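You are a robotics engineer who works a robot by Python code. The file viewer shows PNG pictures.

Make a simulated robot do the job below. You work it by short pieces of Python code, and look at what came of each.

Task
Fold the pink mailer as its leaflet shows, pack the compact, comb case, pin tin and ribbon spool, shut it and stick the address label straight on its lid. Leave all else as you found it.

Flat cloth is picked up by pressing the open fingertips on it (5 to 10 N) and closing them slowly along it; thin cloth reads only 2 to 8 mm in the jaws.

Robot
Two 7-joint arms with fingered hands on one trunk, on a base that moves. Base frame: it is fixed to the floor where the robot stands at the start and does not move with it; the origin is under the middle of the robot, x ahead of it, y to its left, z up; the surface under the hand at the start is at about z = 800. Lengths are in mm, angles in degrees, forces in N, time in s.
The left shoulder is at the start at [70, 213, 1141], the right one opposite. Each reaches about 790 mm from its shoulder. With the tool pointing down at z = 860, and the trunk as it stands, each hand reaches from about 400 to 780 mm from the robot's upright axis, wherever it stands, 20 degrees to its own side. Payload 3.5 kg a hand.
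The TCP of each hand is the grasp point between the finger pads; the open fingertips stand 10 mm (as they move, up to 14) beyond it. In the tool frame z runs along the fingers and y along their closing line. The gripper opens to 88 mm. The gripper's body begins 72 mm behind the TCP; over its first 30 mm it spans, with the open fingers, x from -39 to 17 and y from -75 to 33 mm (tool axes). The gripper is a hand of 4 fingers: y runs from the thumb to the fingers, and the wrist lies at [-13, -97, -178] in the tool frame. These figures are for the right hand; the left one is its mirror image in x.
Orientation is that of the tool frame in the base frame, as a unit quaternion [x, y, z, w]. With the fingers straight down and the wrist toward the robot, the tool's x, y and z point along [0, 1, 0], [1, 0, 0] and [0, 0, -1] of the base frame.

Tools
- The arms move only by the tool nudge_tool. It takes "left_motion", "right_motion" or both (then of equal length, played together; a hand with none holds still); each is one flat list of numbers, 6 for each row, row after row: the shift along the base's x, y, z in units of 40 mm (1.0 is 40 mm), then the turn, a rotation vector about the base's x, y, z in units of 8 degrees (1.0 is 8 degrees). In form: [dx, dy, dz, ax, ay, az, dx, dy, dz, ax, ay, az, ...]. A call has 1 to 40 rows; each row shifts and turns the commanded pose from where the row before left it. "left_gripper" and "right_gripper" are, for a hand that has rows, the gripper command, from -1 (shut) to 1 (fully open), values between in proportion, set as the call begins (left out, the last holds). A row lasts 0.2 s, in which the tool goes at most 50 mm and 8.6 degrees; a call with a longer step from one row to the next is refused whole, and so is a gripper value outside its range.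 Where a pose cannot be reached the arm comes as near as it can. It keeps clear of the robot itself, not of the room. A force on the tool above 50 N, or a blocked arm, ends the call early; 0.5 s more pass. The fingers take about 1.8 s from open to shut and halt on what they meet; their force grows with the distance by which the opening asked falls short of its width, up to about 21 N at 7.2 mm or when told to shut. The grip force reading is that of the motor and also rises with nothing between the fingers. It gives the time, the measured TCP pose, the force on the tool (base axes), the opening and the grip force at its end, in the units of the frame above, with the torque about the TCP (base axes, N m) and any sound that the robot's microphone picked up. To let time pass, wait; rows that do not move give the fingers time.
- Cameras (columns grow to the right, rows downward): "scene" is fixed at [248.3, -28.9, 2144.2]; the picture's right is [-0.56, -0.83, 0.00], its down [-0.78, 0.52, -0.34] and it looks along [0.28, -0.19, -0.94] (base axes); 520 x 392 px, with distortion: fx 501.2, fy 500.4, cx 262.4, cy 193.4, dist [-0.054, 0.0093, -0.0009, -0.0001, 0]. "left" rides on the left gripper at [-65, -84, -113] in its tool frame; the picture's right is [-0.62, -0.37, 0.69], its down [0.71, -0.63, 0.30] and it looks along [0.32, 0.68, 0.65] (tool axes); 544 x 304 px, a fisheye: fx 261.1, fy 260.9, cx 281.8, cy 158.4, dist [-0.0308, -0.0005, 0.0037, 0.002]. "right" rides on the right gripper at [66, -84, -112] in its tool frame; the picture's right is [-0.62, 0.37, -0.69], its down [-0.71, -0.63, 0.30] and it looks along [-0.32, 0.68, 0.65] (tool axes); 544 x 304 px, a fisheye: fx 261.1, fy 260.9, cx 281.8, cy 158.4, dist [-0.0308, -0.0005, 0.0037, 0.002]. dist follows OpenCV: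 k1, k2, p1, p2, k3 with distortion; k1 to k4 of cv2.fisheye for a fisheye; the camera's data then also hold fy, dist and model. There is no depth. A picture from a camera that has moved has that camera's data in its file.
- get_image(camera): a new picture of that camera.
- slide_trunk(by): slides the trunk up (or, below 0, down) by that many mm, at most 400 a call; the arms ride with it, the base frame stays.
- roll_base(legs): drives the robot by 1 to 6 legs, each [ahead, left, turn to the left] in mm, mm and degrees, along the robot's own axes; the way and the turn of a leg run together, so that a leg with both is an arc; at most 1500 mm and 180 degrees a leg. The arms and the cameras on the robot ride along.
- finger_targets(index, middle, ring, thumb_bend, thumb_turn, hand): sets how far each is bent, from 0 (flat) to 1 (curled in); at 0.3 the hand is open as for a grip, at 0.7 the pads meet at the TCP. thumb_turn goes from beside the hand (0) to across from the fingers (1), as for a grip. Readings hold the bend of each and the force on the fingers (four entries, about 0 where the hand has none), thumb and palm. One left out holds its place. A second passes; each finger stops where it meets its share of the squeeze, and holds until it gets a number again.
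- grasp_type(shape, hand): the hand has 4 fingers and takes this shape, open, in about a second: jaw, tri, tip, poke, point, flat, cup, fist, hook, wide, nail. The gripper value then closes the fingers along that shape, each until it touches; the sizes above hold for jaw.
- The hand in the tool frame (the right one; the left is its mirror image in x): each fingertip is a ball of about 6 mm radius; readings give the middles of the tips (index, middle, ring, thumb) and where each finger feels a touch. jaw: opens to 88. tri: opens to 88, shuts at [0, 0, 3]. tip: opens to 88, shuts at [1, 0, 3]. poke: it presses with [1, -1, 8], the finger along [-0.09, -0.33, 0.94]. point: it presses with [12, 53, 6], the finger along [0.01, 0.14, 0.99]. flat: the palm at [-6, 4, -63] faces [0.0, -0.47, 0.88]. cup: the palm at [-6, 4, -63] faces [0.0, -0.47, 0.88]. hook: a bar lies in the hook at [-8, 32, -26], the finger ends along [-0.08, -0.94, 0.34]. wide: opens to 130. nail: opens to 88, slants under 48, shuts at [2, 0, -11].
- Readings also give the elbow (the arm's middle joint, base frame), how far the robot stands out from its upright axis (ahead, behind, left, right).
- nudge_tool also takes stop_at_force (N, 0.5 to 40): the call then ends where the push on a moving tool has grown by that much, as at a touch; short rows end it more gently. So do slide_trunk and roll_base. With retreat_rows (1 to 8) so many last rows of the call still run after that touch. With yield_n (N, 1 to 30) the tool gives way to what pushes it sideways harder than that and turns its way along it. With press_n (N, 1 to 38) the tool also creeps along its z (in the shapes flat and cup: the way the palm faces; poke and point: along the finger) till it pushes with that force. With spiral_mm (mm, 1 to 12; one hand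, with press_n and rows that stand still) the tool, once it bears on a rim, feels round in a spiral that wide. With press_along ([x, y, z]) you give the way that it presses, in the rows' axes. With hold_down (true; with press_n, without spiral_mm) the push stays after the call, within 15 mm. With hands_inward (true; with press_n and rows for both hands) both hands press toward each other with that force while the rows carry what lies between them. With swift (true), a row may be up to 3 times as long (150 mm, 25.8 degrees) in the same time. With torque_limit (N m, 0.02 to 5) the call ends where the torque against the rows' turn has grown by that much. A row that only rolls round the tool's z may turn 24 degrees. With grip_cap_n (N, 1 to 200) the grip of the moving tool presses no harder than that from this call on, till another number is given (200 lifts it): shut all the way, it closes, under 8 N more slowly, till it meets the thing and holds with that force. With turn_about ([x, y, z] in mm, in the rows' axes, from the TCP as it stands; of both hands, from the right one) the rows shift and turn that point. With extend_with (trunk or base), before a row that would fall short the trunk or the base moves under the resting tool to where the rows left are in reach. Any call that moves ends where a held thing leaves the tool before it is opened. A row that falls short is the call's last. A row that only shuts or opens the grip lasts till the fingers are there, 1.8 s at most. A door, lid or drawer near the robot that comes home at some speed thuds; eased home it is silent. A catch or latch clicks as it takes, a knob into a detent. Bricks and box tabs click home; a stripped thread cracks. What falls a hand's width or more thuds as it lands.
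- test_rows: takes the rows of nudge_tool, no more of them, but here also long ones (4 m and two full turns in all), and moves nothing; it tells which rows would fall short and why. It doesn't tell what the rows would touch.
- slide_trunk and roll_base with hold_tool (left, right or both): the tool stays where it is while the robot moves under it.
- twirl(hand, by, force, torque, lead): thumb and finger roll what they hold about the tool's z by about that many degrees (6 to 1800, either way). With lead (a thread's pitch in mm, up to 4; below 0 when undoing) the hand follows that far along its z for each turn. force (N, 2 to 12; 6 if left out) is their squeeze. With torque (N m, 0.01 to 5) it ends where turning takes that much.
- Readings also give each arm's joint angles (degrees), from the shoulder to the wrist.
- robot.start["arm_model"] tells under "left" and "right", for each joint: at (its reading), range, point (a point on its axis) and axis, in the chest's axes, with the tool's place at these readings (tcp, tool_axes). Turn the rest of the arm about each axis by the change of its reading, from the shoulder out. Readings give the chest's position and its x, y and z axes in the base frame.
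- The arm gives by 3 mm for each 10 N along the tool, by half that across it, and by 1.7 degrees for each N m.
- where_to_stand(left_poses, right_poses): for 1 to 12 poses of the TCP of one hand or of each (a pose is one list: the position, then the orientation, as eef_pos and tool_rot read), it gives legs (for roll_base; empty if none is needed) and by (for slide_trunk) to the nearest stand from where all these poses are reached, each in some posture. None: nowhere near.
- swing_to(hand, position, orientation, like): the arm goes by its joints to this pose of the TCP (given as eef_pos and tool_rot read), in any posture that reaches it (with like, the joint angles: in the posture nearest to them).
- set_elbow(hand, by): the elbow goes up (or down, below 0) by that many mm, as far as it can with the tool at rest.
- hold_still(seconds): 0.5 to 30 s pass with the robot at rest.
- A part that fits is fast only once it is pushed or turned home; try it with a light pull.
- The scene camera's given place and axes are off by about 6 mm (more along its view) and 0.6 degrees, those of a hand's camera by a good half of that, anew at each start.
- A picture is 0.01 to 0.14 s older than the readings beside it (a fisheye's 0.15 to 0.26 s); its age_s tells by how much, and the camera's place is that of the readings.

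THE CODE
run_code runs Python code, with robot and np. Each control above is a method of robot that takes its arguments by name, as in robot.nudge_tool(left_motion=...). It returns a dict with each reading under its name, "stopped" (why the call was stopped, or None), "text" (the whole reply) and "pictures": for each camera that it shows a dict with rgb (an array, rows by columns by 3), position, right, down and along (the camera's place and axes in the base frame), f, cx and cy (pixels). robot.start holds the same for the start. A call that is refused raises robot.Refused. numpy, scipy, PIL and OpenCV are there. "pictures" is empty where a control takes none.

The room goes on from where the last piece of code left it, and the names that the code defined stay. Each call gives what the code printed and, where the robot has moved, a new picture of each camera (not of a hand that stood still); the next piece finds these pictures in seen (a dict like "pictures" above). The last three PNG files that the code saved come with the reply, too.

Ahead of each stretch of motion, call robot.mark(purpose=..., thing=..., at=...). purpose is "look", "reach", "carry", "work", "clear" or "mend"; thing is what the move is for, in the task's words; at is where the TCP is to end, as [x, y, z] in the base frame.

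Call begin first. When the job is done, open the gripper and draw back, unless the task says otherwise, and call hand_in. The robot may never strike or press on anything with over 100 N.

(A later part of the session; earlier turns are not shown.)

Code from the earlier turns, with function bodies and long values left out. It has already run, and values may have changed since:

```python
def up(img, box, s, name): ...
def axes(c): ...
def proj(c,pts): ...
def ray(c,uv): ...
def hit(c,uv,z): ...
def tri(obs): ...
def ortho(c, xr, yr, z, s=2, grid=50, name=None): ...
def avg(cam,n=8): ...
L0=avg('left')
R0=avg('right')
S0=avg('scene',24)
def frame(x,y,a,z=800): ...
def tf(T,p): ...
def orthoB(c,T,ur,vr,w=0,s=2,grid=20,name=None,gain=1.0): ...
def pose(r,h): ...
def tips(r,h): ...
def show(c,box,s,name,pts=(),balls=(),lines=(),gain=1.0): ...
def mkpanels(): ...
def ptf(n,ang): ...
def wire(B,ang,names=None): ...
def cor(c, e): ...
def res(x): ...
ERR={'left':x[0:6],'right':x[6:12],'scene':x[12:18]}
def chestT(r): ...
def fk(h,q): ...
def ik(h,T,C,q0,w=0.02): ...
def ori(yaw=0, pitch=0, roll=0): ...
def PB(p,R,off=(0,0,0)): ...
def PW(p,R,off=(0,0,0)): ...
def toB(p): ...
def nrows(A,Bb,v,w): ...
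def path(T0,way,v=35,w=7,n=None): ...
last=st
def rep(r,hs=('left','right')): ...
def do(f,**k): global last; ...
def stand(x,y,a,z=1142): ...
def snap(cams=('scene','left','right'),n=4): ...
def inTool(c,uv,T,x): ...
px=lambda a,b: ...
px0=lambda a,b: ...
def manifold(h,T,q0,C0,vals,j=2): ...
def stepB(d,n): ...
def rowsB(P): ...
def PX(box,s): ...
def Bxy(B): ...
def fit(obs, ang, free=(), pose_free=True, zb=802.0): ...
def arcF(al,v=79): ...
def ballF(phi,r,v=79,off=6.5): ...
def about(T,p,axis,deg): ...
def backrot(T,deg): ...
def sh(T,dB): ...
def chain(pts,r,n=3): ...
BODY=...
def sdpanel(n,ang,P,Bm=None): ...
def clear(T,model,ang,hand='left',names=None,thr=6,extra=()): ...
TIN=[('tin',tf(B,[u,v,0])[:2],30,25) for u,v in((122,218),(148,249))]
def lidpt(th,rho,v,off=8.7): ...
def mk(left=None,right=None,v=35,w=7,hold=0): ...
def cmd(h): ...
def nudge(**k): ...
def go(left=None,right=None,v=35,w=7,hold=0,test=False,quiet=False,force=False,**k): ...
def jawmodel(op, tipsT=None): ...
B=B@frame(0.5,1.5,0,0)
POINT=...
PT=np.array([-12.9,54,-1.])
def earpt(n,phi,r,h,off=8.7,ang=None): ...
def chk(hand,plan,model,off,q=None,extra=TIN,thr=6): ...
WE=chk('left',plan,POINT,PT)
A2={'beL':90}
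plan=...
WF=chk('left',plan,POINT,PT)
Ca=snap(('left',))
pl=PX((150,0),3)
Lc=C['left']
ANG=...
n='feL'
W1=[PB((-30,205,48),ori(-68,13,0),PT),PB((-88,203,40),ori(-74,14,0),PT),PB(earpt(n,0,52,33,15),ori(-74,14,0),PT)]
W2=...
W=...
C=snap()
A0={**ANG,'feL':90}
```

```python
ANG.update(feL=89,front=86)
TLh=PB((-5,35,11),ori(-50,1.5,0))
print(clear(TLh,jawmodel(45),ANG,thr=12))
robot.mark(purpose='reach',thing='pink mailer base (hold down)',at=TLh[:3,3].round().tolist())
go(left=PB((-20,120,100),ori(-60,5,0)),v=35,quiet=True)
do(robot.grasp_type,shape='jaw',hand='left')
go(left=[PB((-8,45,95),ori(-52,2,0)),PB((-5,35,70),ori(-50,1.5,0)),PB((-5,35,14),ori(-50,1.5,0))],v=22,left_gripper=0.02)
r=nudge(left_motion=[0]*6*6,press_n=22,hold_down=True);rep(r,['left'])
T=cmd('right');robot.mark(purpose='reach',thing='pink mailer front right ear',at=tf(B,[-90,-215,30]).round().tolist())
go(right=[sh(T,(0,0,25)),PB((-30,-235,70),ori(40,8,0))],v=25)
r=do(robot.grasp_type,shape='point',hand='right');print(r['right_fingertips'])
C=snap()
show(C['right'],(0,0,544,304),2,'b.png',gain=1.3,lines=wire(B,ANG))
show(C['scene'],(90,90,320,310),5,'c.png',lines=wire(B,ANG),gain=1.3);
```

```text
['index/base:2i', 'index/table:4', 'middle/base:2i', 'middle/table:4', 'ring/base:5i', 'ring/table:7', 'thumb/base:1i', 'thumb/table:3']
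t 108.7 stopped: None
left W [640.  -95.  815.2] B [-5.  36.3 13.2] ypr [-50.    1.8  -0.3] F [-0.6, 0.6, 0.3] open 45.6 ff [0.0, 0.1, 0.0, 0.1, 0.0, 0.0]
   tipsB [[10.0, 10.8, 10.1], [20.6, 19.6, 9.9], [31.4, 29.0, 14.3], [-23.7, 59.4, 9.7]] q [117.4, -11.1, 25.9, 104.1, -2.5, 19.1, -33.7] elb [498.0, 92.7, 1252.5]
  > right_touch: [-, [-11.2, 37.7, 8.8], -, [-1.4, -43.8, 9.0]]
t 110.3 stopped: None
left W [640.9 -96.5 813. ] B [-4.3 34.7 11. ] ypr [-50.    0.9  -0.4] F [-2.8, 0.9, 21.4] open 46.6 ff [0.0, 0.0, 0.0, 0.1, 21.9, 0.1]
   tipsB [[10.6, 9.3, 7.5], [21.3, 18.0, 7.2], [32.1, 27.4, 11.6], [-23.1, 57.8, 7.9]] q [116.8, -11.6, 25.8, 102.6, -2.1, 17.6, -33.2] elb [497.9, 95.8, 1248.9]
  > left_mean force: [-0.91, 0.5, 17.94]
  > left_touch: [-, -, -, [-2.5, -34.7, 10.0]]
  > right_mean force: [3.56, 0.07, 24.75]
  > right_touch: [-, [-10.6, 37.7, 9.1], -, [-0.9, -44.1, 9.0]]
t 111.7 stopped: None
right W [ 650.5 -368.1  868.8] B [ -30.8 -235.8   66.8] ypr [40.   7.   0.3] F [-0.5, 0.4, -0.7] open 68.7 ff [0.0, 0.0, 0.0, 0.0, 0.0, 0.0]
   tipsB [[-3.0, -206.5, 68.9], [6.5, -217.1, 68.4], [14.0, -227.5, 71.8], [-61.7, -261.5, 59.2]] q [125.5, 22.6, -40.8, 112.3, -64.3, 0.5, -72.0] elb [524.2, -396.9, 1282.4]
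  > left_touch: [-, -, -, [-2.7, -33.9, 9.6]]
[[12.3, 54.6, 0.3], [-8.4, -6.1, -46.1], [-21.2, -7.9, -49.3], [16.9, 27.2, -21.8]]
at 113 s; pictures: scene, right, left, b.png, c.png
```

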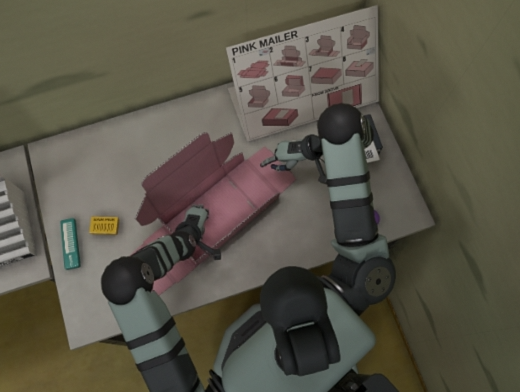

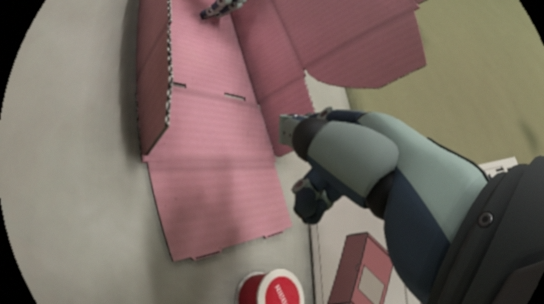

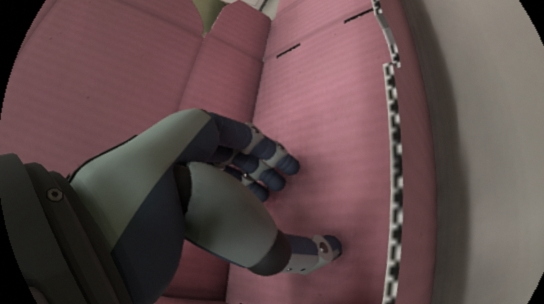

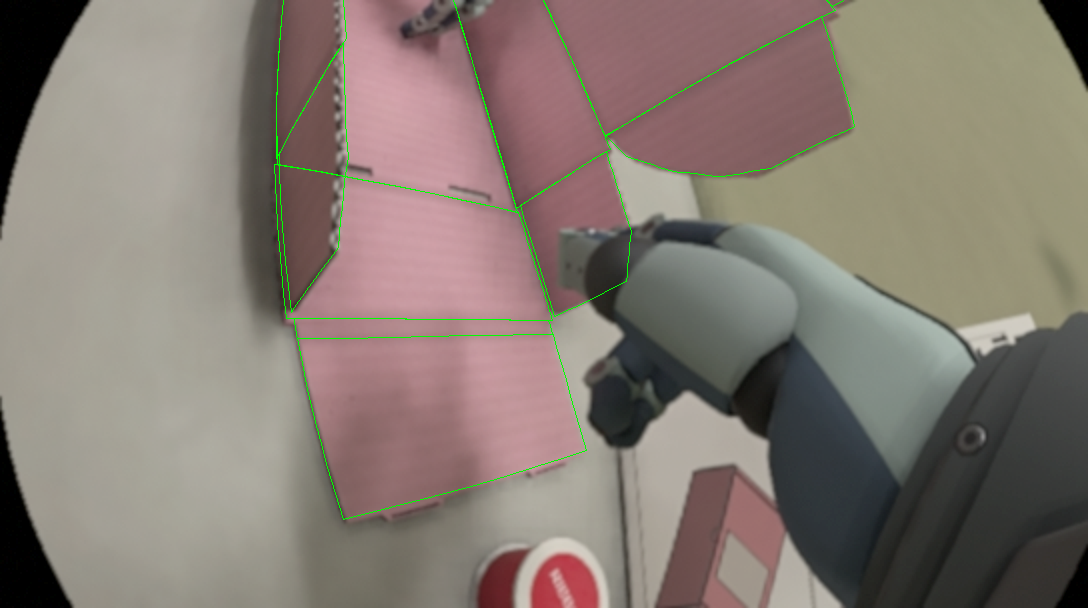

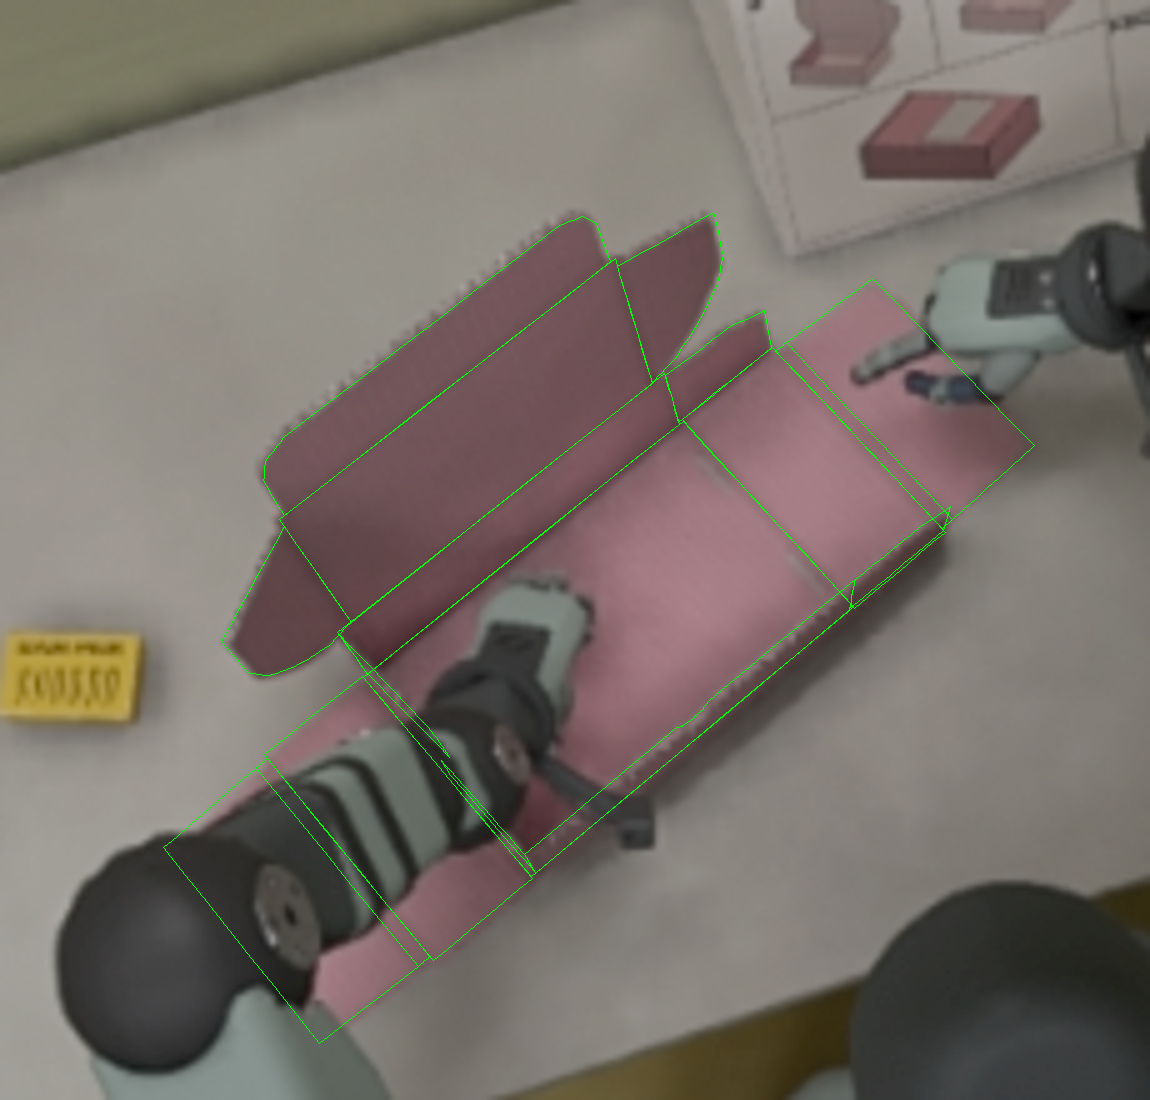

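```python
Sc=cor(S0,ERR['scene']);Rc0=cor(R0,ERR['right']);Lc0=cor(L0,ERR['left'])
pa=PX((215,0),7);pb=PX((250,0),6)
TLc,e=tri([(Sc,pa(78,331)),(Rc0,pb(708,54))]);print(TLc,e)
BLc=hit(Sc,pa(228,992),800.5);BRc=hit(Sc,pa(1148,716),800.5);print(BLc,BRc,hit(Rc0,pb(55,408),800.5))
LN=np.cross(TLc-BLc,BRc-BLc);LN/=np.linalg.norm(LN);LN*=-np.sign(LN[0]);print(LN)
pc=PX((250,0),4);pd=PX((280,100),8)
SP,e=tri([(Sc,pd(122,389)),(Lc0,pc(946,109)),(Rc0,pb(137,712))]);print('spool top',SP,e,toB(SP))
def leaf(T,model,hand='right'):
    o=[]
    for part,sp in model.items():
        sp=np.array(sp,float).copy()
        if hand=='right': sp[:,0]*=-1
        P=tf(T,sp[:,:3]);e1=(BRc-BLc)/np.linalg.norm(BRc-BLc);s=(P-BLc)@e1
        dd=np.hypot(np.maximum((P-BLc)@LN,0),np.maximum(-s,0))-sp[:,3];o.append((round(dd.min()),part))
    return min(o)
SPO=[('spool',SP[:2],26,SP[2]-800)]
PTR=np.array([12.3,54.6,0.3])
n='beR'
plan=[({n:0},(40,-215,60),(50,4,0)),({n:0},(90,-195,48),(60,2,0)),({n:0},earpt(n,0,50,38,13),(62,2,0))]+[({n:a},earpt(n,a,50,h,8),(y,p,0)) for a,y,p,h in[(10,62,4,37),(30,62,8,35),(50,62,12,33),(70,60,14,33),(90,58,14,33),(110,54,12,33),(124,50,10,33),(133,48,8,33)]]
WE=chk('right',plan,POINT,PTR,extra=SPO);print([leaf(T,POINT) for T in WE])
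n='feR';A2={'beR':90}
plan=[({**A2},(8,-150,42),(60,12,0)),({**A2},(-30,-205,48),(62,13,0)),({**A2},(-88,-203,40),(66,14,0)),({n:0,**A2},earpt(n,0,52,33,15),(66,14,0))]+[({n:a,**A2},earpt(n,a,52,h,8),(y,p,0)) for a,y,p,h in[(10,66,14,33),(30,68,14,33),(50,72,14,33),(70,78,14,34),(90,85,14,35),(110,90,12,37),(122,93,10,38),(132,95,8,38)]]
WF=chk('right',plan,POINT,PTR,extra=SPO);print([leaf(T,POINT) for T in WF])
go(right=WE+WF,test=True)
```

```text
[ 935.57255567 -377.48188636 1065.21623548] [np.float64(0.5245059380840413), np.float64(0.5496369613195048)]
[ 791.85030557 -341.40449442  800.5       ] [ 681.70558611 -745.45745189  800.5       ] [ 801.42177661 -341.50818887  800.5       ]
[-0.84191165  0.22950487  0.4883772 ]
spool top [ 686.54506518 -436.78177031  828.42695222] [np.float64(0.07611156009399457), np.float64(0.17561611473785824), np.float64(0.14856247013092544)] [  -4.22349119 -308.64819463   26.42695222]
{'beR': 0} [  40 -215   60] (50, 4, 0) [118.  26. -36.  89. -64. -12. -64.] 0.0 []
{'beR': 0} [  90 -195   48] (60, 2, 0) [109.  26. -25.  66. -63. -24. -56.] 0.0 []
{'beR': 0} [  90. -163.   38.] (62, 2, 0) [108.  22. -24.  69. -62. -21. -57.] 0.0 ['index/beR:2o', 'thumb/beR:4i']
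{'beR': 10} [  76. -163.   38.] (62, 4, 0) [109.  23. -25.  73. -63. -19. -60.] 0.0 ['index/beR:-3o', 'thumb/beR:5i']
{'beR': 30} [  59. -160.   37.] (62, 8, 0) [109.  25. -26.  77. -66. -16. -65.] 0.0 ['index/beR:-2o', 'thumb/beR:5o']
{'beR': 50} [  44. -151.   36.] (62, 12, 0) [108.  27. -25.  81. -69. -14. -69.] 0.0 ['index/beR:-1o']
{'beR': 70} [  33. -137.   37.] (60, 14, 0) [109.  26. -26.  88. -69. -10. -73.] 0.0 ['index/beR:-1o']
{'beR': 90} [  27. -121.   38.] (58, 14, 0) [111.  24. -26.  94. -68.  -5. -75.] 0.0 ['index/beR:-1o']
{'beR': 110} [  27. -103.   38.] (54, 12, 0) [114.  20. -26. 102. -64.   1. -74.] 0.0 ['index/beR:-0o']
{'beR': 124} [ 31. -91.  37.] (50, 10, 0) [116.  16. -25. 106. -61.   6. -71.] 0.0 ['index/beR:-0o']
{'beR': 133} [ 35. -84.  37.] (48, 8, 0) [117.  13. -25. 108. -58.   8. -68.] 0.0 ['index/beR:-0o']
[(79, 'fist'), (34, 'fist'), (41, 'fist'), (50, 'fist'), (63, 'fist'), (77, 'fist'), (92, 'fist'), (105, 'fist'), (117, 'fist'), (125, 'fist'), (128, 'fist')]
{'beR': 90} [   8 -150   42] (60, 12, 0) [112.  26. -31.  94. -71. -10. -76.] 0.0 []
{'beR': 90} [ -30 -205   48] (62, 13, 0) [112.  34. -37.  89. -77. -18. -80.] 0.0 []
{'beR': 90} [ -88 -203   40] (66, 14, 0) [111.  36. -41.  96. -81. -20. -91.] 0.0 []
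{'feR': 0, 'beR': 90} [ -91. -165.   33.] (66, 14, 0) [110.  31. -40. 104. -79. -15. -96.] 0.0 []
{'feR': 10, 'beR': 90} [ -75. -165.   34.] (66, 14, 0) [110.  31. -38. 101. -78. -15. -92.] 0.0 ['index/feR:-0o']
{'feR': 30, 'beR': 90} [ -57. -162.   35.] (68, 14, 0) [110.  30. -36.  96. -77. -16. -89.] 0.0 ['index/feR:0o']
{'feR': 50, 'beR': 90} [ -42. -152.   36.] (72, 14, 0) [109.  28. -33.  91. -77. -19. -85.] 0.0 ['index/feR:0o']
{'feR': 70, 'beR': 90} [ -30. -138.   38.] (78, 14, 0) [107.  27. -29.  85. -77. -23. -82.] 0.0 ['index/feR:-0o']
{'feR': 90, 'beR': 90} [ -25. -121.   40.] (85, 14, 0) [105.  25. -26.  79. -78. -27. -79.] 0.0 ['index/feR:-0o']
{'feR': 110, 'beR': 90} [ -25. -102.   42.] (90, 12, 0) [106.  20. -26.  79. -77. -29. -80.] 0.0 ['index/feR:-0o']
{'feR': 122, 'beR': 90} [-29. -92.  42.] (93, 10, 0) [107.  17. -27.  80. -76. -29. -81.] 0.0 ['index/feR:-1o']
{'feR': 132, 'beR': 90} [-33. -84.  42.] (95, 8, 0) [109.  13. -28.  83. -75. -28. -82.] 0.0 ['index/feR:-1o', 'fist/beR:4o']
[(110, 'fist'), (123, 'fist'), (163, 'fist'), (176, 'fist'), (163, 'fist'), (149, 'fist'), (136, 'fist'), (128, 'fist'), (120, 'wrist'), (119, 'wrist'), (124, 'wrist'), (130, 'wrist')]
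21 every row is in reach
at 113 s; pictures: scene
```

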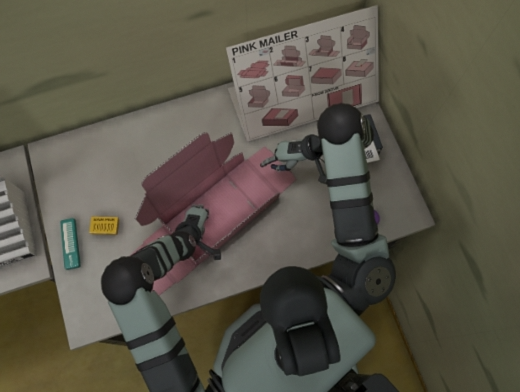

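```python
robot.mark(purpose='work',thing='pink mailer back right ear',at=WE[-1][:3,3].round().tolist())
go(right=[WE[0],PB((93,-197,48),ori(60,2,0),PTR),sh(WE[2],(2,0,0))],v=32,quiet=True)
go(right=WE[3:],v=16,w=6,hold=1)
W=[PB(earpt('beR',112,50,33,9),ori(53,11,0),PTR),PB(earpt('beR',90,52,35,11),ori(57,12,0),PTR),WF[0]]
go(right=W,v=28,quiet=True)
Ca=snap(('right','left'))
robot.mark(purpose='work',thing='pink mailer front right ear',at=WF[-1][:3,3].round().tolist())
go(right=WF[1:4],v=32,quiet=True)
go(right=WF[4:],v=16,w=6,hold=1)
W=[PB(earpt('feR',110,52,38,9),ori(90,11,0),PTR),PB(earpt('feR',88,52,42,11),ori(80,11,0),PTR),PB((-40,-190,55),ori(50,5,0),PTR)]
go(right=W,v=28)
C=snap()
ANG.update(beR=90,feR=90)
show(C['right'],(0,0,544,304),2,'b.png',gain=1.3,lines=wire(B,ANG))
show(C['left'],(150,0,450,150),4,'a.png',gain=1.3,lines=wire(B,ANG))
show(C['scene'],(170,120,310,250),7,'c.png',lines=wire(B,ANG),gain=1.3);
```

```text
t 117.9 stopped: None
right W [ 673.2 -262.4  832.6] B [   5.7 -134.    30.6] ypr [48.   7.9 -0.2] F [-1.2, -0.8, 0.8] open 80.6 ff [0.9, 0.0, 0.0, 0.1, 0.1, 0.0]
   tipsB [[30.6, -88.3, 37.4], [2.8, -148.8, 77.2], [11.3, -159.2, 80.7], [10.2, -107.1, 55.9]] q [118.4, 14.4, -23.8, 109.6, -56.3, 8.1, -69.5] elb [550.9, -342.5, 1257.2]
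  > left_touch: [-, -, -, [-2.8, -32.6, 10.4]]
  > right_touch: [[11.2, 56.9, 2.3], -, -, -]
t 123.2 stopped: None
right W [ 653.9 -266.2  837.5] B [ -13.9 -135.2   35.5] ypr [94.7  8.2 -0.1] F [0.0, -0.2, 0.9] open 80.6 ff [0.9, 0.1, 0.1, 0.0, 0.1, 0.1]
   tipsB [[-30.4, -84.4, 44.3], [-5.0, -147.7, 82.0], [8.4, -148.7, 85.5], [-30.4, -113.6, 61.0]] q [112.7, 18.2, -20.5, 86.8, -64.6, -33.3, -87.3] elb [556.5, -360.1, 1225.0]
  > left_touch: [-, -, -, [-3.0, -31.7, 9.5]]
  > right_touch: [[16.2, 57.5, 4.4], -, -, -]
t 125.1 stopped: None
right W [ 614.4 -376.5  852.7] B [ -67.7 -239.3   50.7] ypr [50.2  4.7  0.3] F [0.1, -0.6, 0.7] open 0.0 ff [0.0, 0.1, 0.1, 0.0, 0.1, 0.0]
   tipsB [[-43.4, -192.2, 54.8], [-68.1, -252.4, 97.9], [-59.1, -262.4, 101.4], [-63.2, -211.3, 74.8]] q [127.9, 28.6, -39.6, 113.5, -58.8, -9.4, -84.7] elb [511.5, -422.8, 1278.6]
  > left_touch: [-, -, -, [-3.2, -31.9, 9.8]]
at 125 s; pictures: scene, right, b.png, a.png, c.png
```

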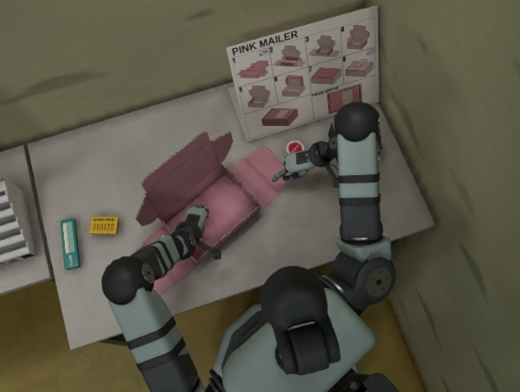

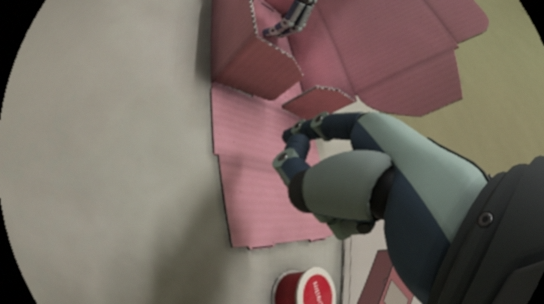

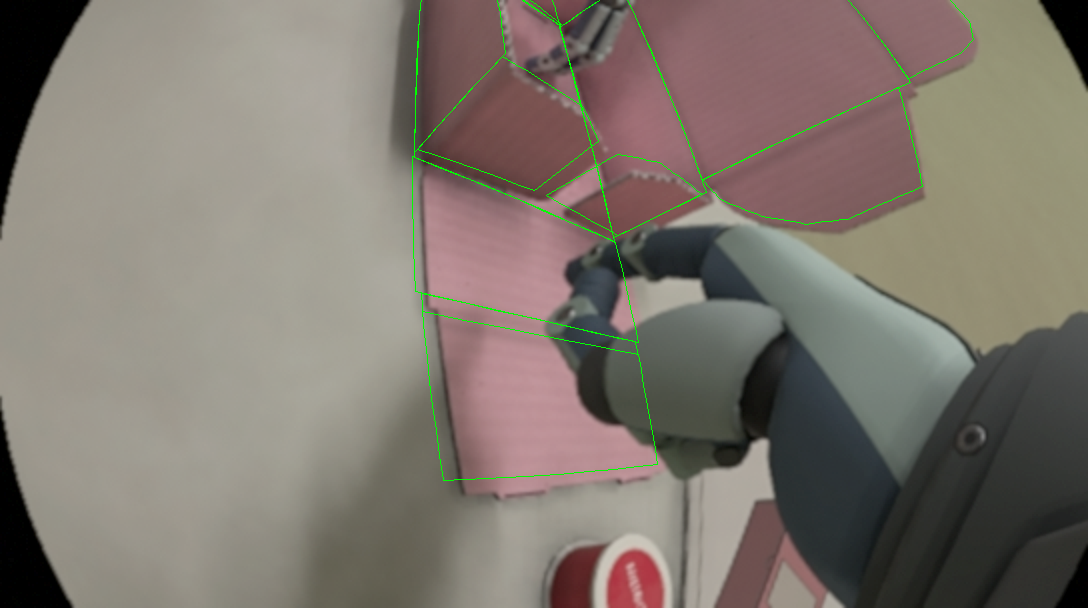

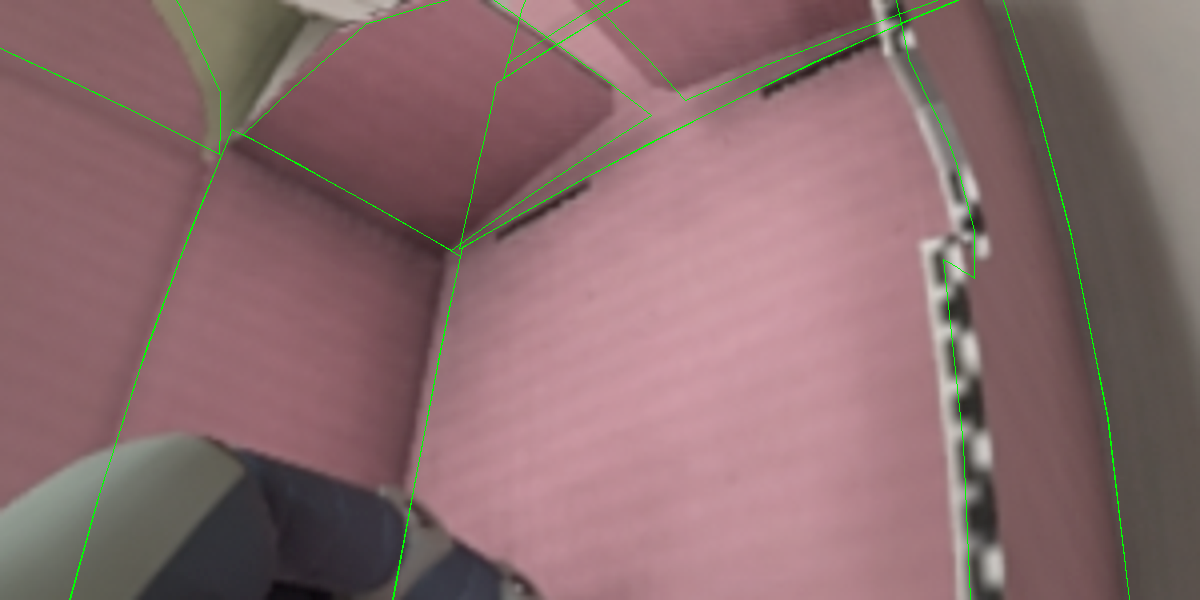

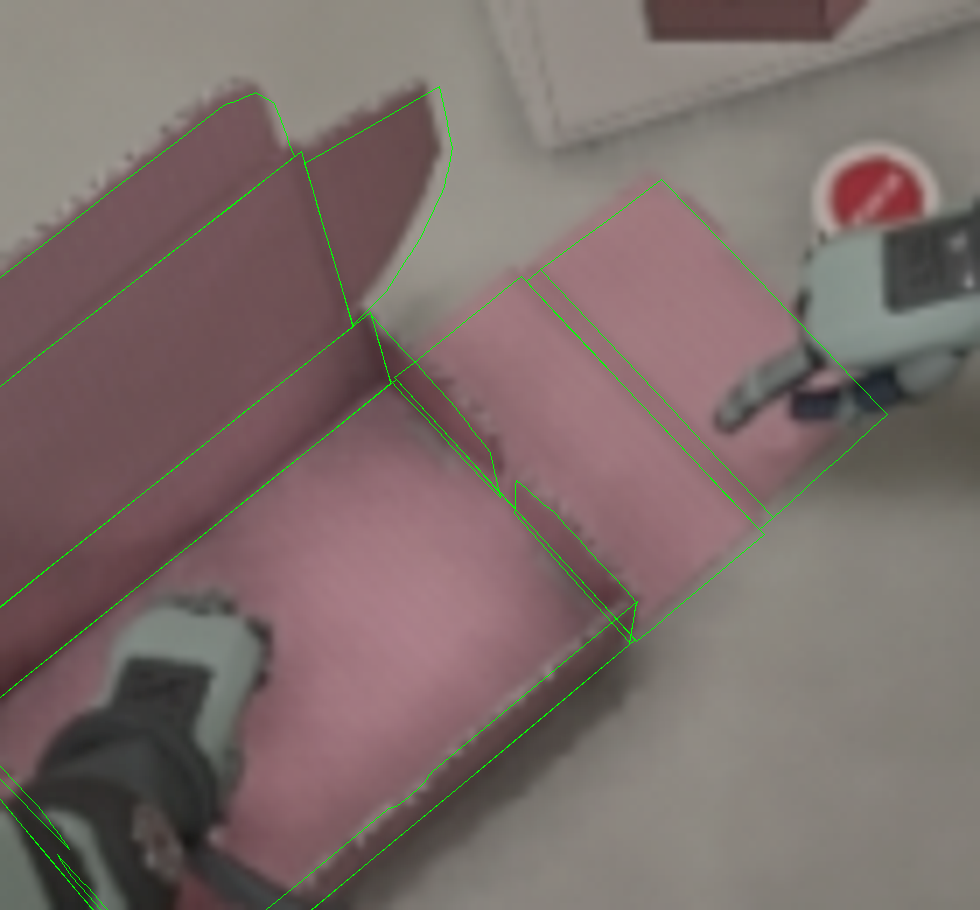

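```python
pr=PX((0,0),2);pl=PX((150,0),4);ps=PX((170,120),7);Lc,Rc,S=C['left'],C['right'],C['scene']
obs=[(Rc,pr(464,492),'siR',(-70.5,-259.5)),(Rc,pr(429,308),'soR',(-76,-186)),(Rc,pr(924,197),'dfR',(262,-166)),(Rc,pr(708,197),'back',(143.5,-114)),(Rc,pr(636,172),'beR',(125,-185)),(Rc,pr(608,150),'feR',(-126,-185)),(Rc,pr(520,68),'front',(-143,-114)),(Rc,pr(566,212),'beR',(83,-185)),(Rc,pr(548,199),'feR',(-83,-185)),
(Lc,pl(543,209),'base',(39.8,-110.6)),(Lc,pl(820,66),'base',(-39.8,-110.6)),(Lc,pl(617,108),'beR',(83,-185)),(Lc,pl(212,155),'lid',(143.5,-105)),(Lc,pl(922,243),'front',(-144.5,11)),
(S,ps(652,172),'siR',(70.5,-259.5)),(S,ps(426,84),'dfR',(262,-166))]
B,ANG=fit(obs,ANG,['back','front','beR','feR'])
orthoB(Rc,B,(-120,100),(-300,-80),1,4,grid=10,name='b.png',gain=1.2);
```

```text
pose [ 654.2 -132.1    8.6] {'back': 85.5, 'front': 84.5, 'beR': 84.8, 'feR': 87.2} res [-0.3 -1.5  0.8 -2.4 -0.1 -2.1  1.6 -0.2 -3.6 -0.1  0.6  0.9 -4.1 -0.9
 -0.8 -2.   1.9 -1.4 -0.8  1.4  0.7  0.5 -0.8 -4.5 -0.6  2.3 -2.8 -3.4
 -0.2 -1.2  0.3 -1.8]
at 125 s; pictures: b.png
```

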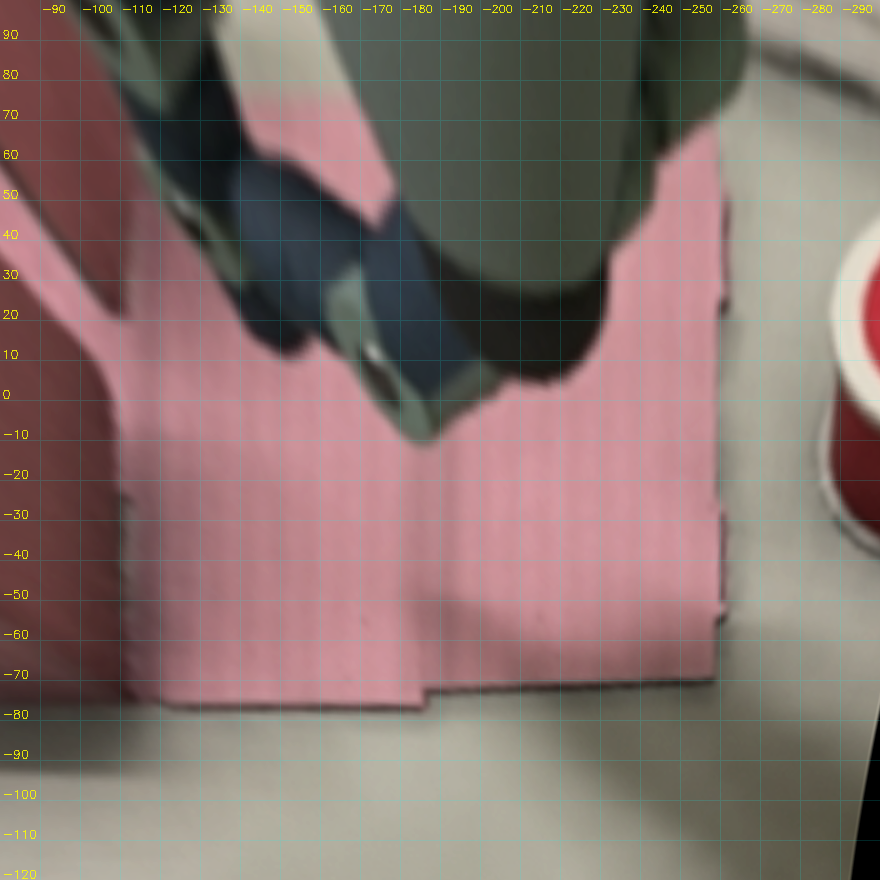

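```python
Tl=cmd('left');pth=tips(last,'left')[3]
Tl2=about(Tl,pth,Tl[:3,0],2.2)
go(left=Tl2,w=1.2,hold=3,press_n=27,hold_down=True)
robot.mark(purpose='reach',thing='pink mailer right side wall',at=tf(B,[-62,-228,0]).round().tolist())
do(robot.grasp_type,shape='nail',hand='right')
THR=np.array([0.3,-24.8,-11.2])
go(right=[PB((-86,-240,30),ori(28,-3,2),THR)],v=7,right_gripper=-0.2,hold=1,quiet=True)
r=do(robot.finger_targets,index=0.9,hand='right');print(r['right_fingertips'],r['right_bend'])
go(right=[PB((-84,-240,8),ori(28,-3,2),THR)],v=12)
print(last['right_fingertips'])
C=snap(('right',))
orthoB(C['right'],B,(-120,100),(-300,-80),1,4,grid=10,name='b.png',gain=1.2);
```

```text
t 126.8 stopped: None
left W [643.2 -97.8 813.8] B [-5.8 35.6 11.8] ypr [-50.7  -0.   -0.1] F [-2.8, 4.4, 27.9] open 43.7 ff [10.4, 6.4, 0.0, 0.0, 11.4, 0.1]
   tipsB [[8.1, 10.6, 7.2], [18.7, 19.7, 9.1], [30.6, 27.9, 12.0], [-23.3, 57.9, 8.9]] q [117.3, -12.1, 26.2, 102.0, -1.1, 16.3, -32.2] elb [497.8, 88.7, 1250.9]
  > left_mean force: [-2.37, 3.94, 28.32]
  > left_touch: [[-8.7, 29.9, 9.8], [7.6, 26.4, 9.7], -, [-2.5, -33.3, 10.3]]
  > right_mean force: [-0.24, 0.09, -0.01]
[[3.9, -2.0, -23.1], [-7.9, -2.7, -38.9], [-20.9, -6.8, -45.9], [1.5, -23.7, -11.0]] [0.83, 0.93, 0.95, 0.43, 1.0]
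t 132.0 stopped: None
right W [ 624.5 -366.4  796.7] B [ -64.4 -227.2   -5.3] ypr [27.8 -2.8  1.9] F [0.2, 0.5, -0.1] open 8.8 ff [0.0, 0.0, 0.0, 0.1, 0.0, 0.0]
   tipsB [[-75.3, -231.6, 27.0], [-60.8, -235.7, 33.4], [-58.0, -249.2, 40.1], [-85.4, -237.0, 6.9]] q [120.1, 24.6, -30.0, 115.2, -46.2, 10.7, -65.1] elb [534.5, -397.9, 1253.6]
  > left_touch: [[-8.0, 30.2, 9.7], [6.4, 28.1, 10.3], -, [-2.4, -33.0, 10.4]]
[[2.3, -13.3, -31.6], [-7.9, -2.7, -38.9], [-20.9, -6.8, -45.9], [1.5, -23.7, -11.0]]
at 132 s; pictures: scene, right, b.png
```

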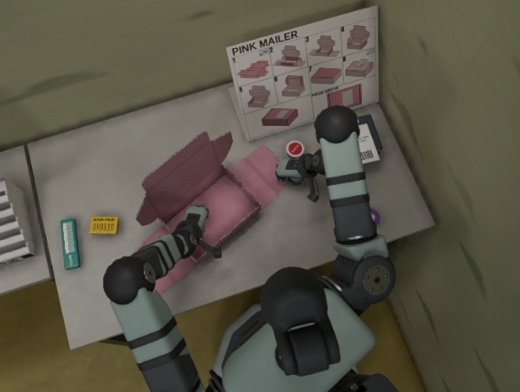

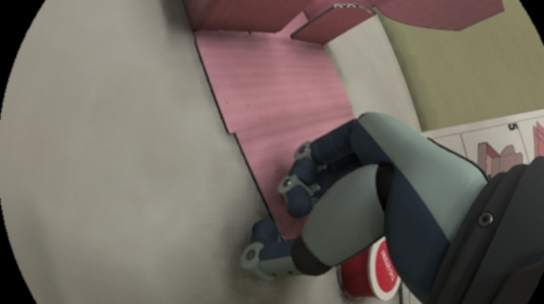

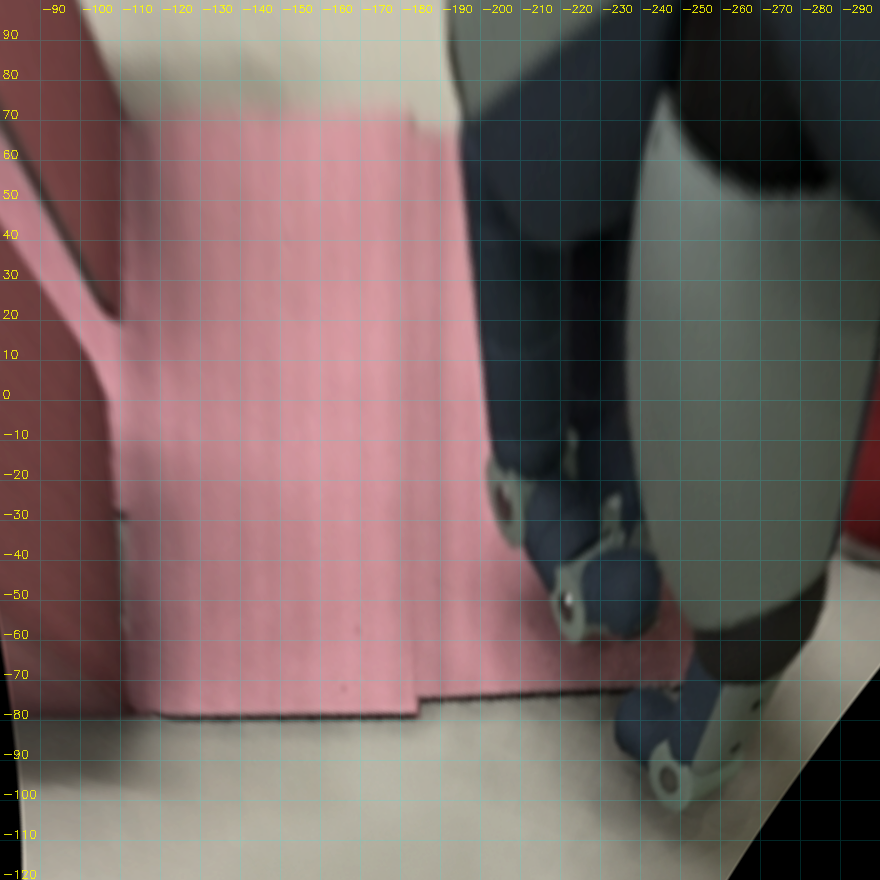

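```python
B=B@frame(-2,1,0,0)
robot.mark(purpose='work',thing='pink mailer right side wall',at=tf(B,[-46,-228,-6]).round().tolist())
T=pose(last,'right');go(right=sh(T,(0,0,-2.5)),quiet=True)
r=nudge(right_motion=stepB((16,0,0),8)+[0]*6,press_n=4,press_along=[0,0,-1]);rep(r,['right']);print(r['right_fingertips'][3])
```

```text
t 135.0 stopped: None
right W [ 640.4 -365.9  795.3] B [ -46.6 -230.1   -6.7] ypr [27.8 -3.1  1.8] F [-4.4, -2.1, 4.2] open 9.2 ff [0.0, 0.0, 0.0, 0.0, 7.2, 0.0]
   tipsB [[-57.4, -234.3, 25.6], [-42.9, -238.4, 32.0], [-40.0, -251.9, 38.8], [-68.7, -240.8, 6.9]] q [119.1, 23.8, -28.4, 111.8, -44.7, 9.7, -61.7] elb [540.5, -393.5, 1250.2]
  > left_touch: [[-7.9, 30.0, 9.9], [7.4, 27.8, 9.8], -, [-4.2, -32.2, 9.8]]
  > right_touch: [-, -, -, [-0.9, -21.6, -4.7]]
[1.2, -25.3, -12.2]
at 135 s; pictures: scene, right
```

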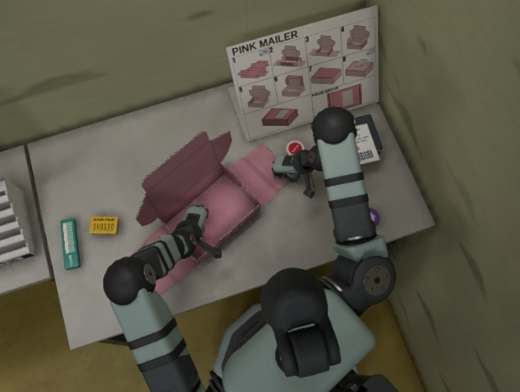

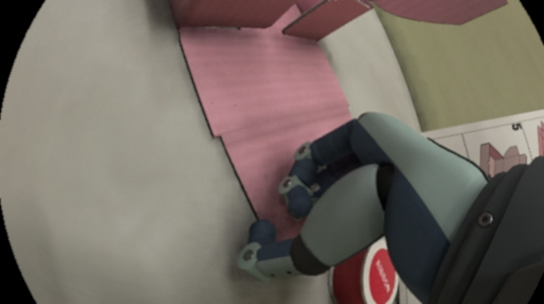

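```python
def siderot(T,deg,s): return about(T,tf(B,[0,115.6*s,1]),B[:3,0]*s,deg)
Tst=cmd('right')
go(right=[siderot(sh(Tst,(e,0,0)),a,-1) for a,e in[(0.3,1.2),(1.5,2),(4,2.5),(8,3),(12,3)]],v=4,w=2.5,hold=2,press_n=3,press_along=B[:3,0].tolist());print(last['right_fingertips'][3])
C=snap(('right',))
show(C['right'],(140,0,420,304),3,'a.png',gain=1.3,lines=wire(B,{**ANG,'soR':11},['soR','siR','base']));
```

```text
t 136.9 stopped: None
right W [ 641.9 -365.4  816.2] B [ -45.  -229.8   14.2] ypr [26.6 -8.6 -8.6] F [-2.0, 0.5, -0.4] open 9.9 ff [0.1, 0.1, 0.0, 0.0, 2.5, 0.1]
   tipsB [[-55.8, -227.3, 46.7], [-41.2, -230.1, 53.8], [-38.4, -241.9, 63.2], [-68.0, -237.5, 29.0]] q [124.5, 12.4, -28.4, 120.0, -35.2, 17.9, -57.9] elb [537.0, -337.6, 1283.4]
  > left_mean force: [-0.43, 1.56, 26.8]
  > left_touch: [[-8.5, 31.1, 9.5], [6.7, 28.4, 9.5], -, [-4.1, -32.3, 9.6]]
  > right_mean force: [-2.28, -0.38, -0.52]
  > right_touch: [-, -, -, [-0.8, -21.9, -3.8]]
[1.7, -25.9, -11.4]
at 137 s; pictures: scene, right, a.png
```

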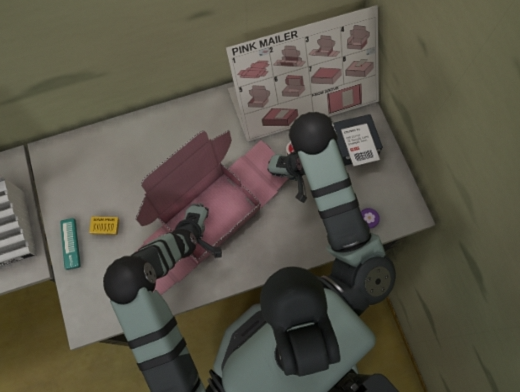

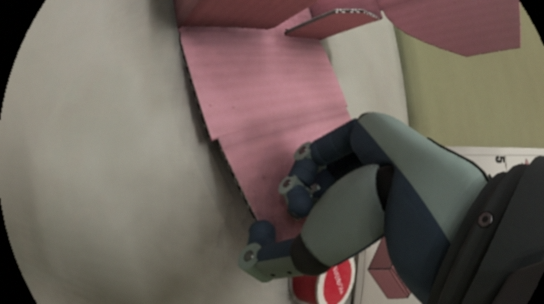

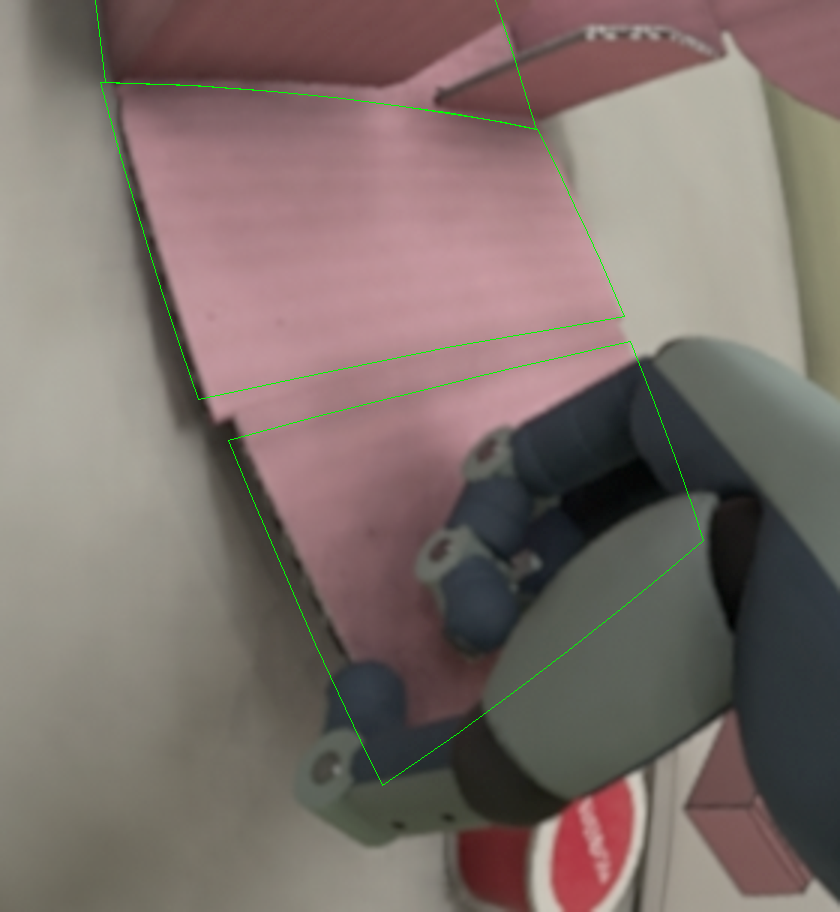

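```python
Tst=cmd('right');pn=tf(Tst,THR+[0,4,6.6])
W=[]
for a,ah in[(8,7),(16,13),(24,18),(33,22),(43,25)]:
    p=tf(siderot(PW(pn,np.eye(3)),a,-1),[0,0,0]);R=siderot(Tst,ah,-1)[:3,:3]
    W.append(PW(p+B[:3,0]*a*0.04,R,THR+[0,4,6.6]))
go(right=W,v=11,w=4,hold=1,press_n=3,press_along=B[:3,0].tolist());print(last['right_fingertips'][3])
C=snap()
A0={**ANG,'soR':53}
show(C['right'],(140,0,420,304),3,'a.png',gain=1.3,lines=wire(B,A0,['soR','siR','base']))
show(C['left'],(150,0,450,150),4,'b.png',gain=1.3,lines=wire(B,A0));
```

```text
t 139.6 stopped: stopped in row 10 (right hand): the arm was blocked (upper arm on the robot's body); the commanded pose is now the measured one
right W [ 644.2 -329.9  880.9] B [ -37.4 -195.    78.9] ypr [ 20.8 -18.6 -30.3] F [0.3, 0.6, -0.7] open 8.7 ff [0.0, 0.1, 0.0, 0.0, 0.0, 0.0]
   tipsB [[-47.8, -179.8, 107.9], [-33.2, -179.7, 115.4], [-30.3, -186.9, 128.6], [-58.3, -196.7, 95.2]] q [136.0, -20.4, -18.4, 131.2, -10.4, 20.5, -30.5] elb [480.1, -175.5, 1325.7]
  > left_touch: [-, -, -, [-3.5, -32.8, 10.5]]
  > the right upper arm leant on something, up to 78 N
[0.5, -24.2, -10.8]
at 140 s; hardest press of base, trunk or arm so far: 78 N; pictures: scene, right, a.png, b.png
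```

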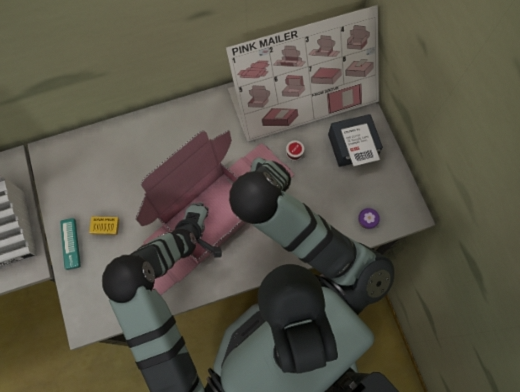

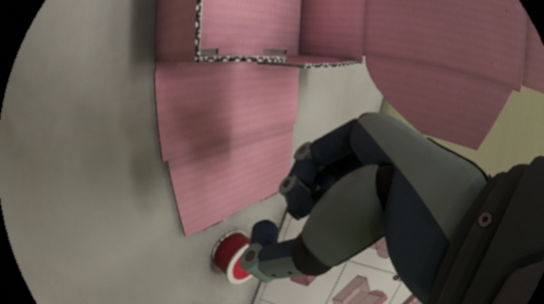

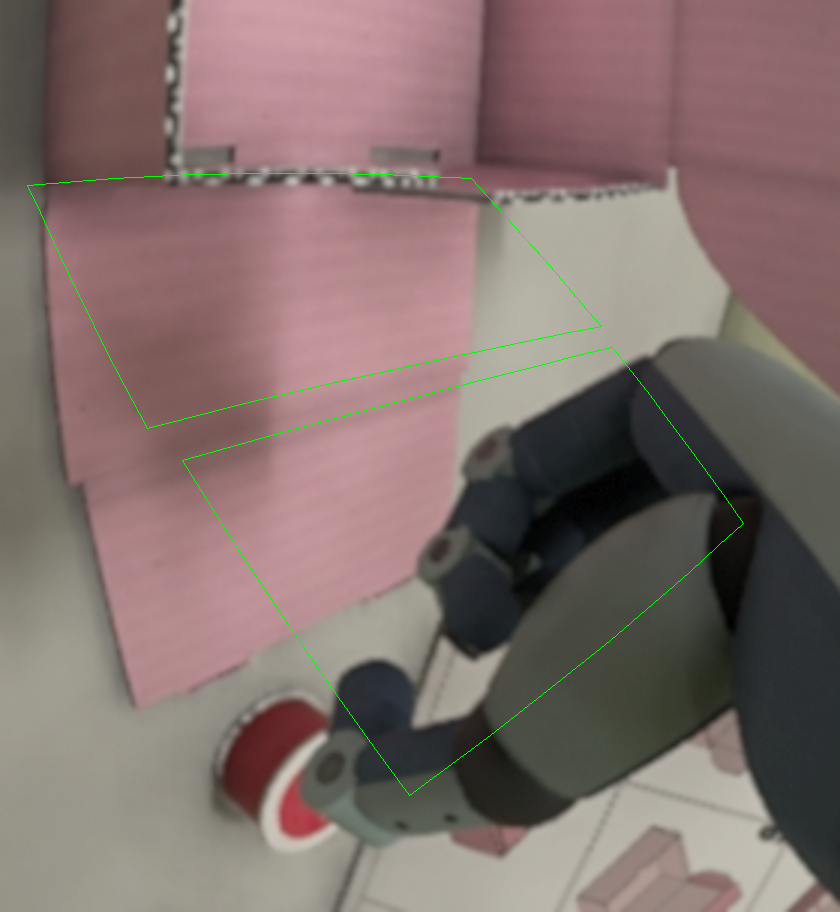

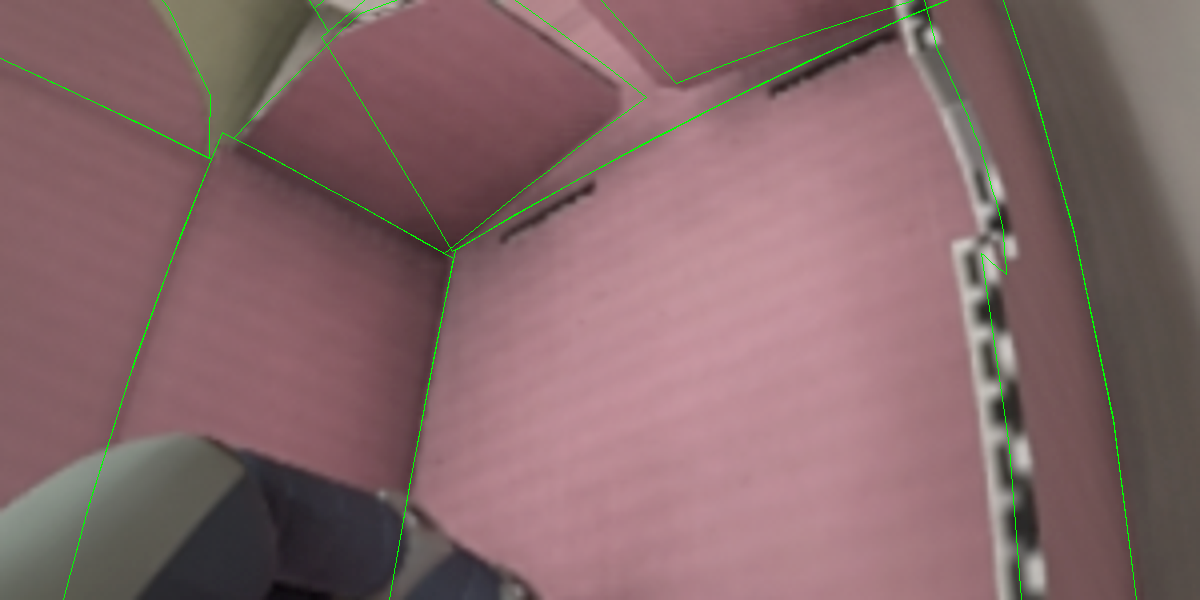

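```python
print(last['text'][:700])
pr=PX((140,0),3);pl=PX((150,0),4);Lc,Rc,S=C['left'],C['right'],C['scene']
show(S,(170,120,310,250),7,'c.png',lines=wire(B,ANG),gain=1.3)
obs=[(Rc,pr(137,707),'siR',(-70.5,-259.5)),(Rc,pr(68,484),'soR',(-76,-186)),(Rc,pr(48,200),'soR',(-76,-121)),(Rc,pr(405,155),'base',(39.8,-110.6)),(Rc,pr(668,170),'lid',(143.5,-105)),(Rc,pr(183,170),'front',(-143,-114)),(Rc,pr(458,395),'soR',(76,-186)),
(Lc,pl(548,212),'base',(39.8,-110.6)),(Lc,pl(832,63),'base',(-39.8,-110.6)),(Lc,pl(953,244),'front',(-144.5,11))]
B,ANG=fit(obs,ANG,['soR','back','front'])
show(Rc,(140,0,420,304),3,'a.png',gain=1.3,lines=wire(B,ANG));rep(last)
```

```text
clock: 139.6
left_eef_pos: [646.0, -98.2, 813.2]
left_tool_rot: [0.913, 0.408, 0.003, 0.003]
left_ft_force: [-0.1, 0.6, 2.1]
left_moment: [0.0, 0.0, -0.04]
left_gripper_width: 46.6
left_grip_force: 0.1
left_shape: jaw
left_bend: [0.5, 0.47, 0.5, 0.48, 1.0]
left_finger forces: [0.0, 0.3, 0.0, 0.0, 1.6, 0.0]
left_fingertips: [[-5.1, 27.9, 2.7], [9.0, 30.8, 4.4], [23.2, 29.0, -0.3], [0.7, -28.4, 3.2]]
left_touch: [-, -, -, [-3.5, -32.8, 10.5]]
left_joint angles: [117.6, -12.2, 26.4, 102.6, -0.8, 17.4, -31.9]
left_elbow: [491.7, 87.5, 1255.9]
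right_eef_pos: [644.2, -329.9, 880.9]
right_tool_rot: [0.444, 0.844, -0.265, 0.144]
right_ft_force: [0.3, 0.6, -0.7]
right_moment: [0.01, -0.02, 0.04]
righ
pose [ 655.1 -132.2    9.1] {'soR': 1.0, 'back': 84.8, 'front': 84.3} res [-3.   2.4 -0.4 -0.2 -1.3  3.1  0.5  0.9  0.5 -2.2 -4.3  1.1  3.3 -7.6
 -2.1  0.8 -0.8  0.9 -2.6 -0.1]
t 139.6 stopped: stopped in row 10 (right hand): the arm was blocked (upper arm on the robot's body); the commanded pose is now the measured one
left W [646.  -98.2 813.2] B [-3.6 35.  11.2] ypr [-50.9   0.5   0.2] F [-0.1, 0.6, 2.1] open 46.6 ff [0.0, 0.3, 0.0, 0.0, 1.6, 0.0]
   tipsB [[10.0, 10.1, 8.7], [22.8, 16.7, 7.1], [32.6, 27.1, 11.8], [-21.0, 57.5, 7.8]] q [117.6, -12.2, 26.4, 102.6, -0.8, 17.4, -31.9] elb [491.7, 87.5, 1255.9]
right W [ 644.2 -329.9  880.9] B [ -42.1 -193.5   78.9] ypr [ 20.3 -18.6 -30.3] F [0.3, 0.6, -0.7] open 8.7 ff [0.0, 0.1, 0.0, 0.0, 0.0, 0.0]
   tipsB [[-52.3, -178.2, 107.9], [-37.7, -178.2, 115.4], [-34.9, -185.4, 128.6], [-62.9, -194.9, 95.2]] q [136.0, -20.4, -18.4, 131.2, -10.4, 20.5, -30.5] elb [480.1, -175.5, 1325.7]
  > left_touch: [-, -, -, [-3.5, -32.8, 10.5]]
  > the right upper arm leant on something, up to 78 N
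at 140 s; hardest press of base, trunk or arm so far: 78 N; pictures: c.png, a.png
```

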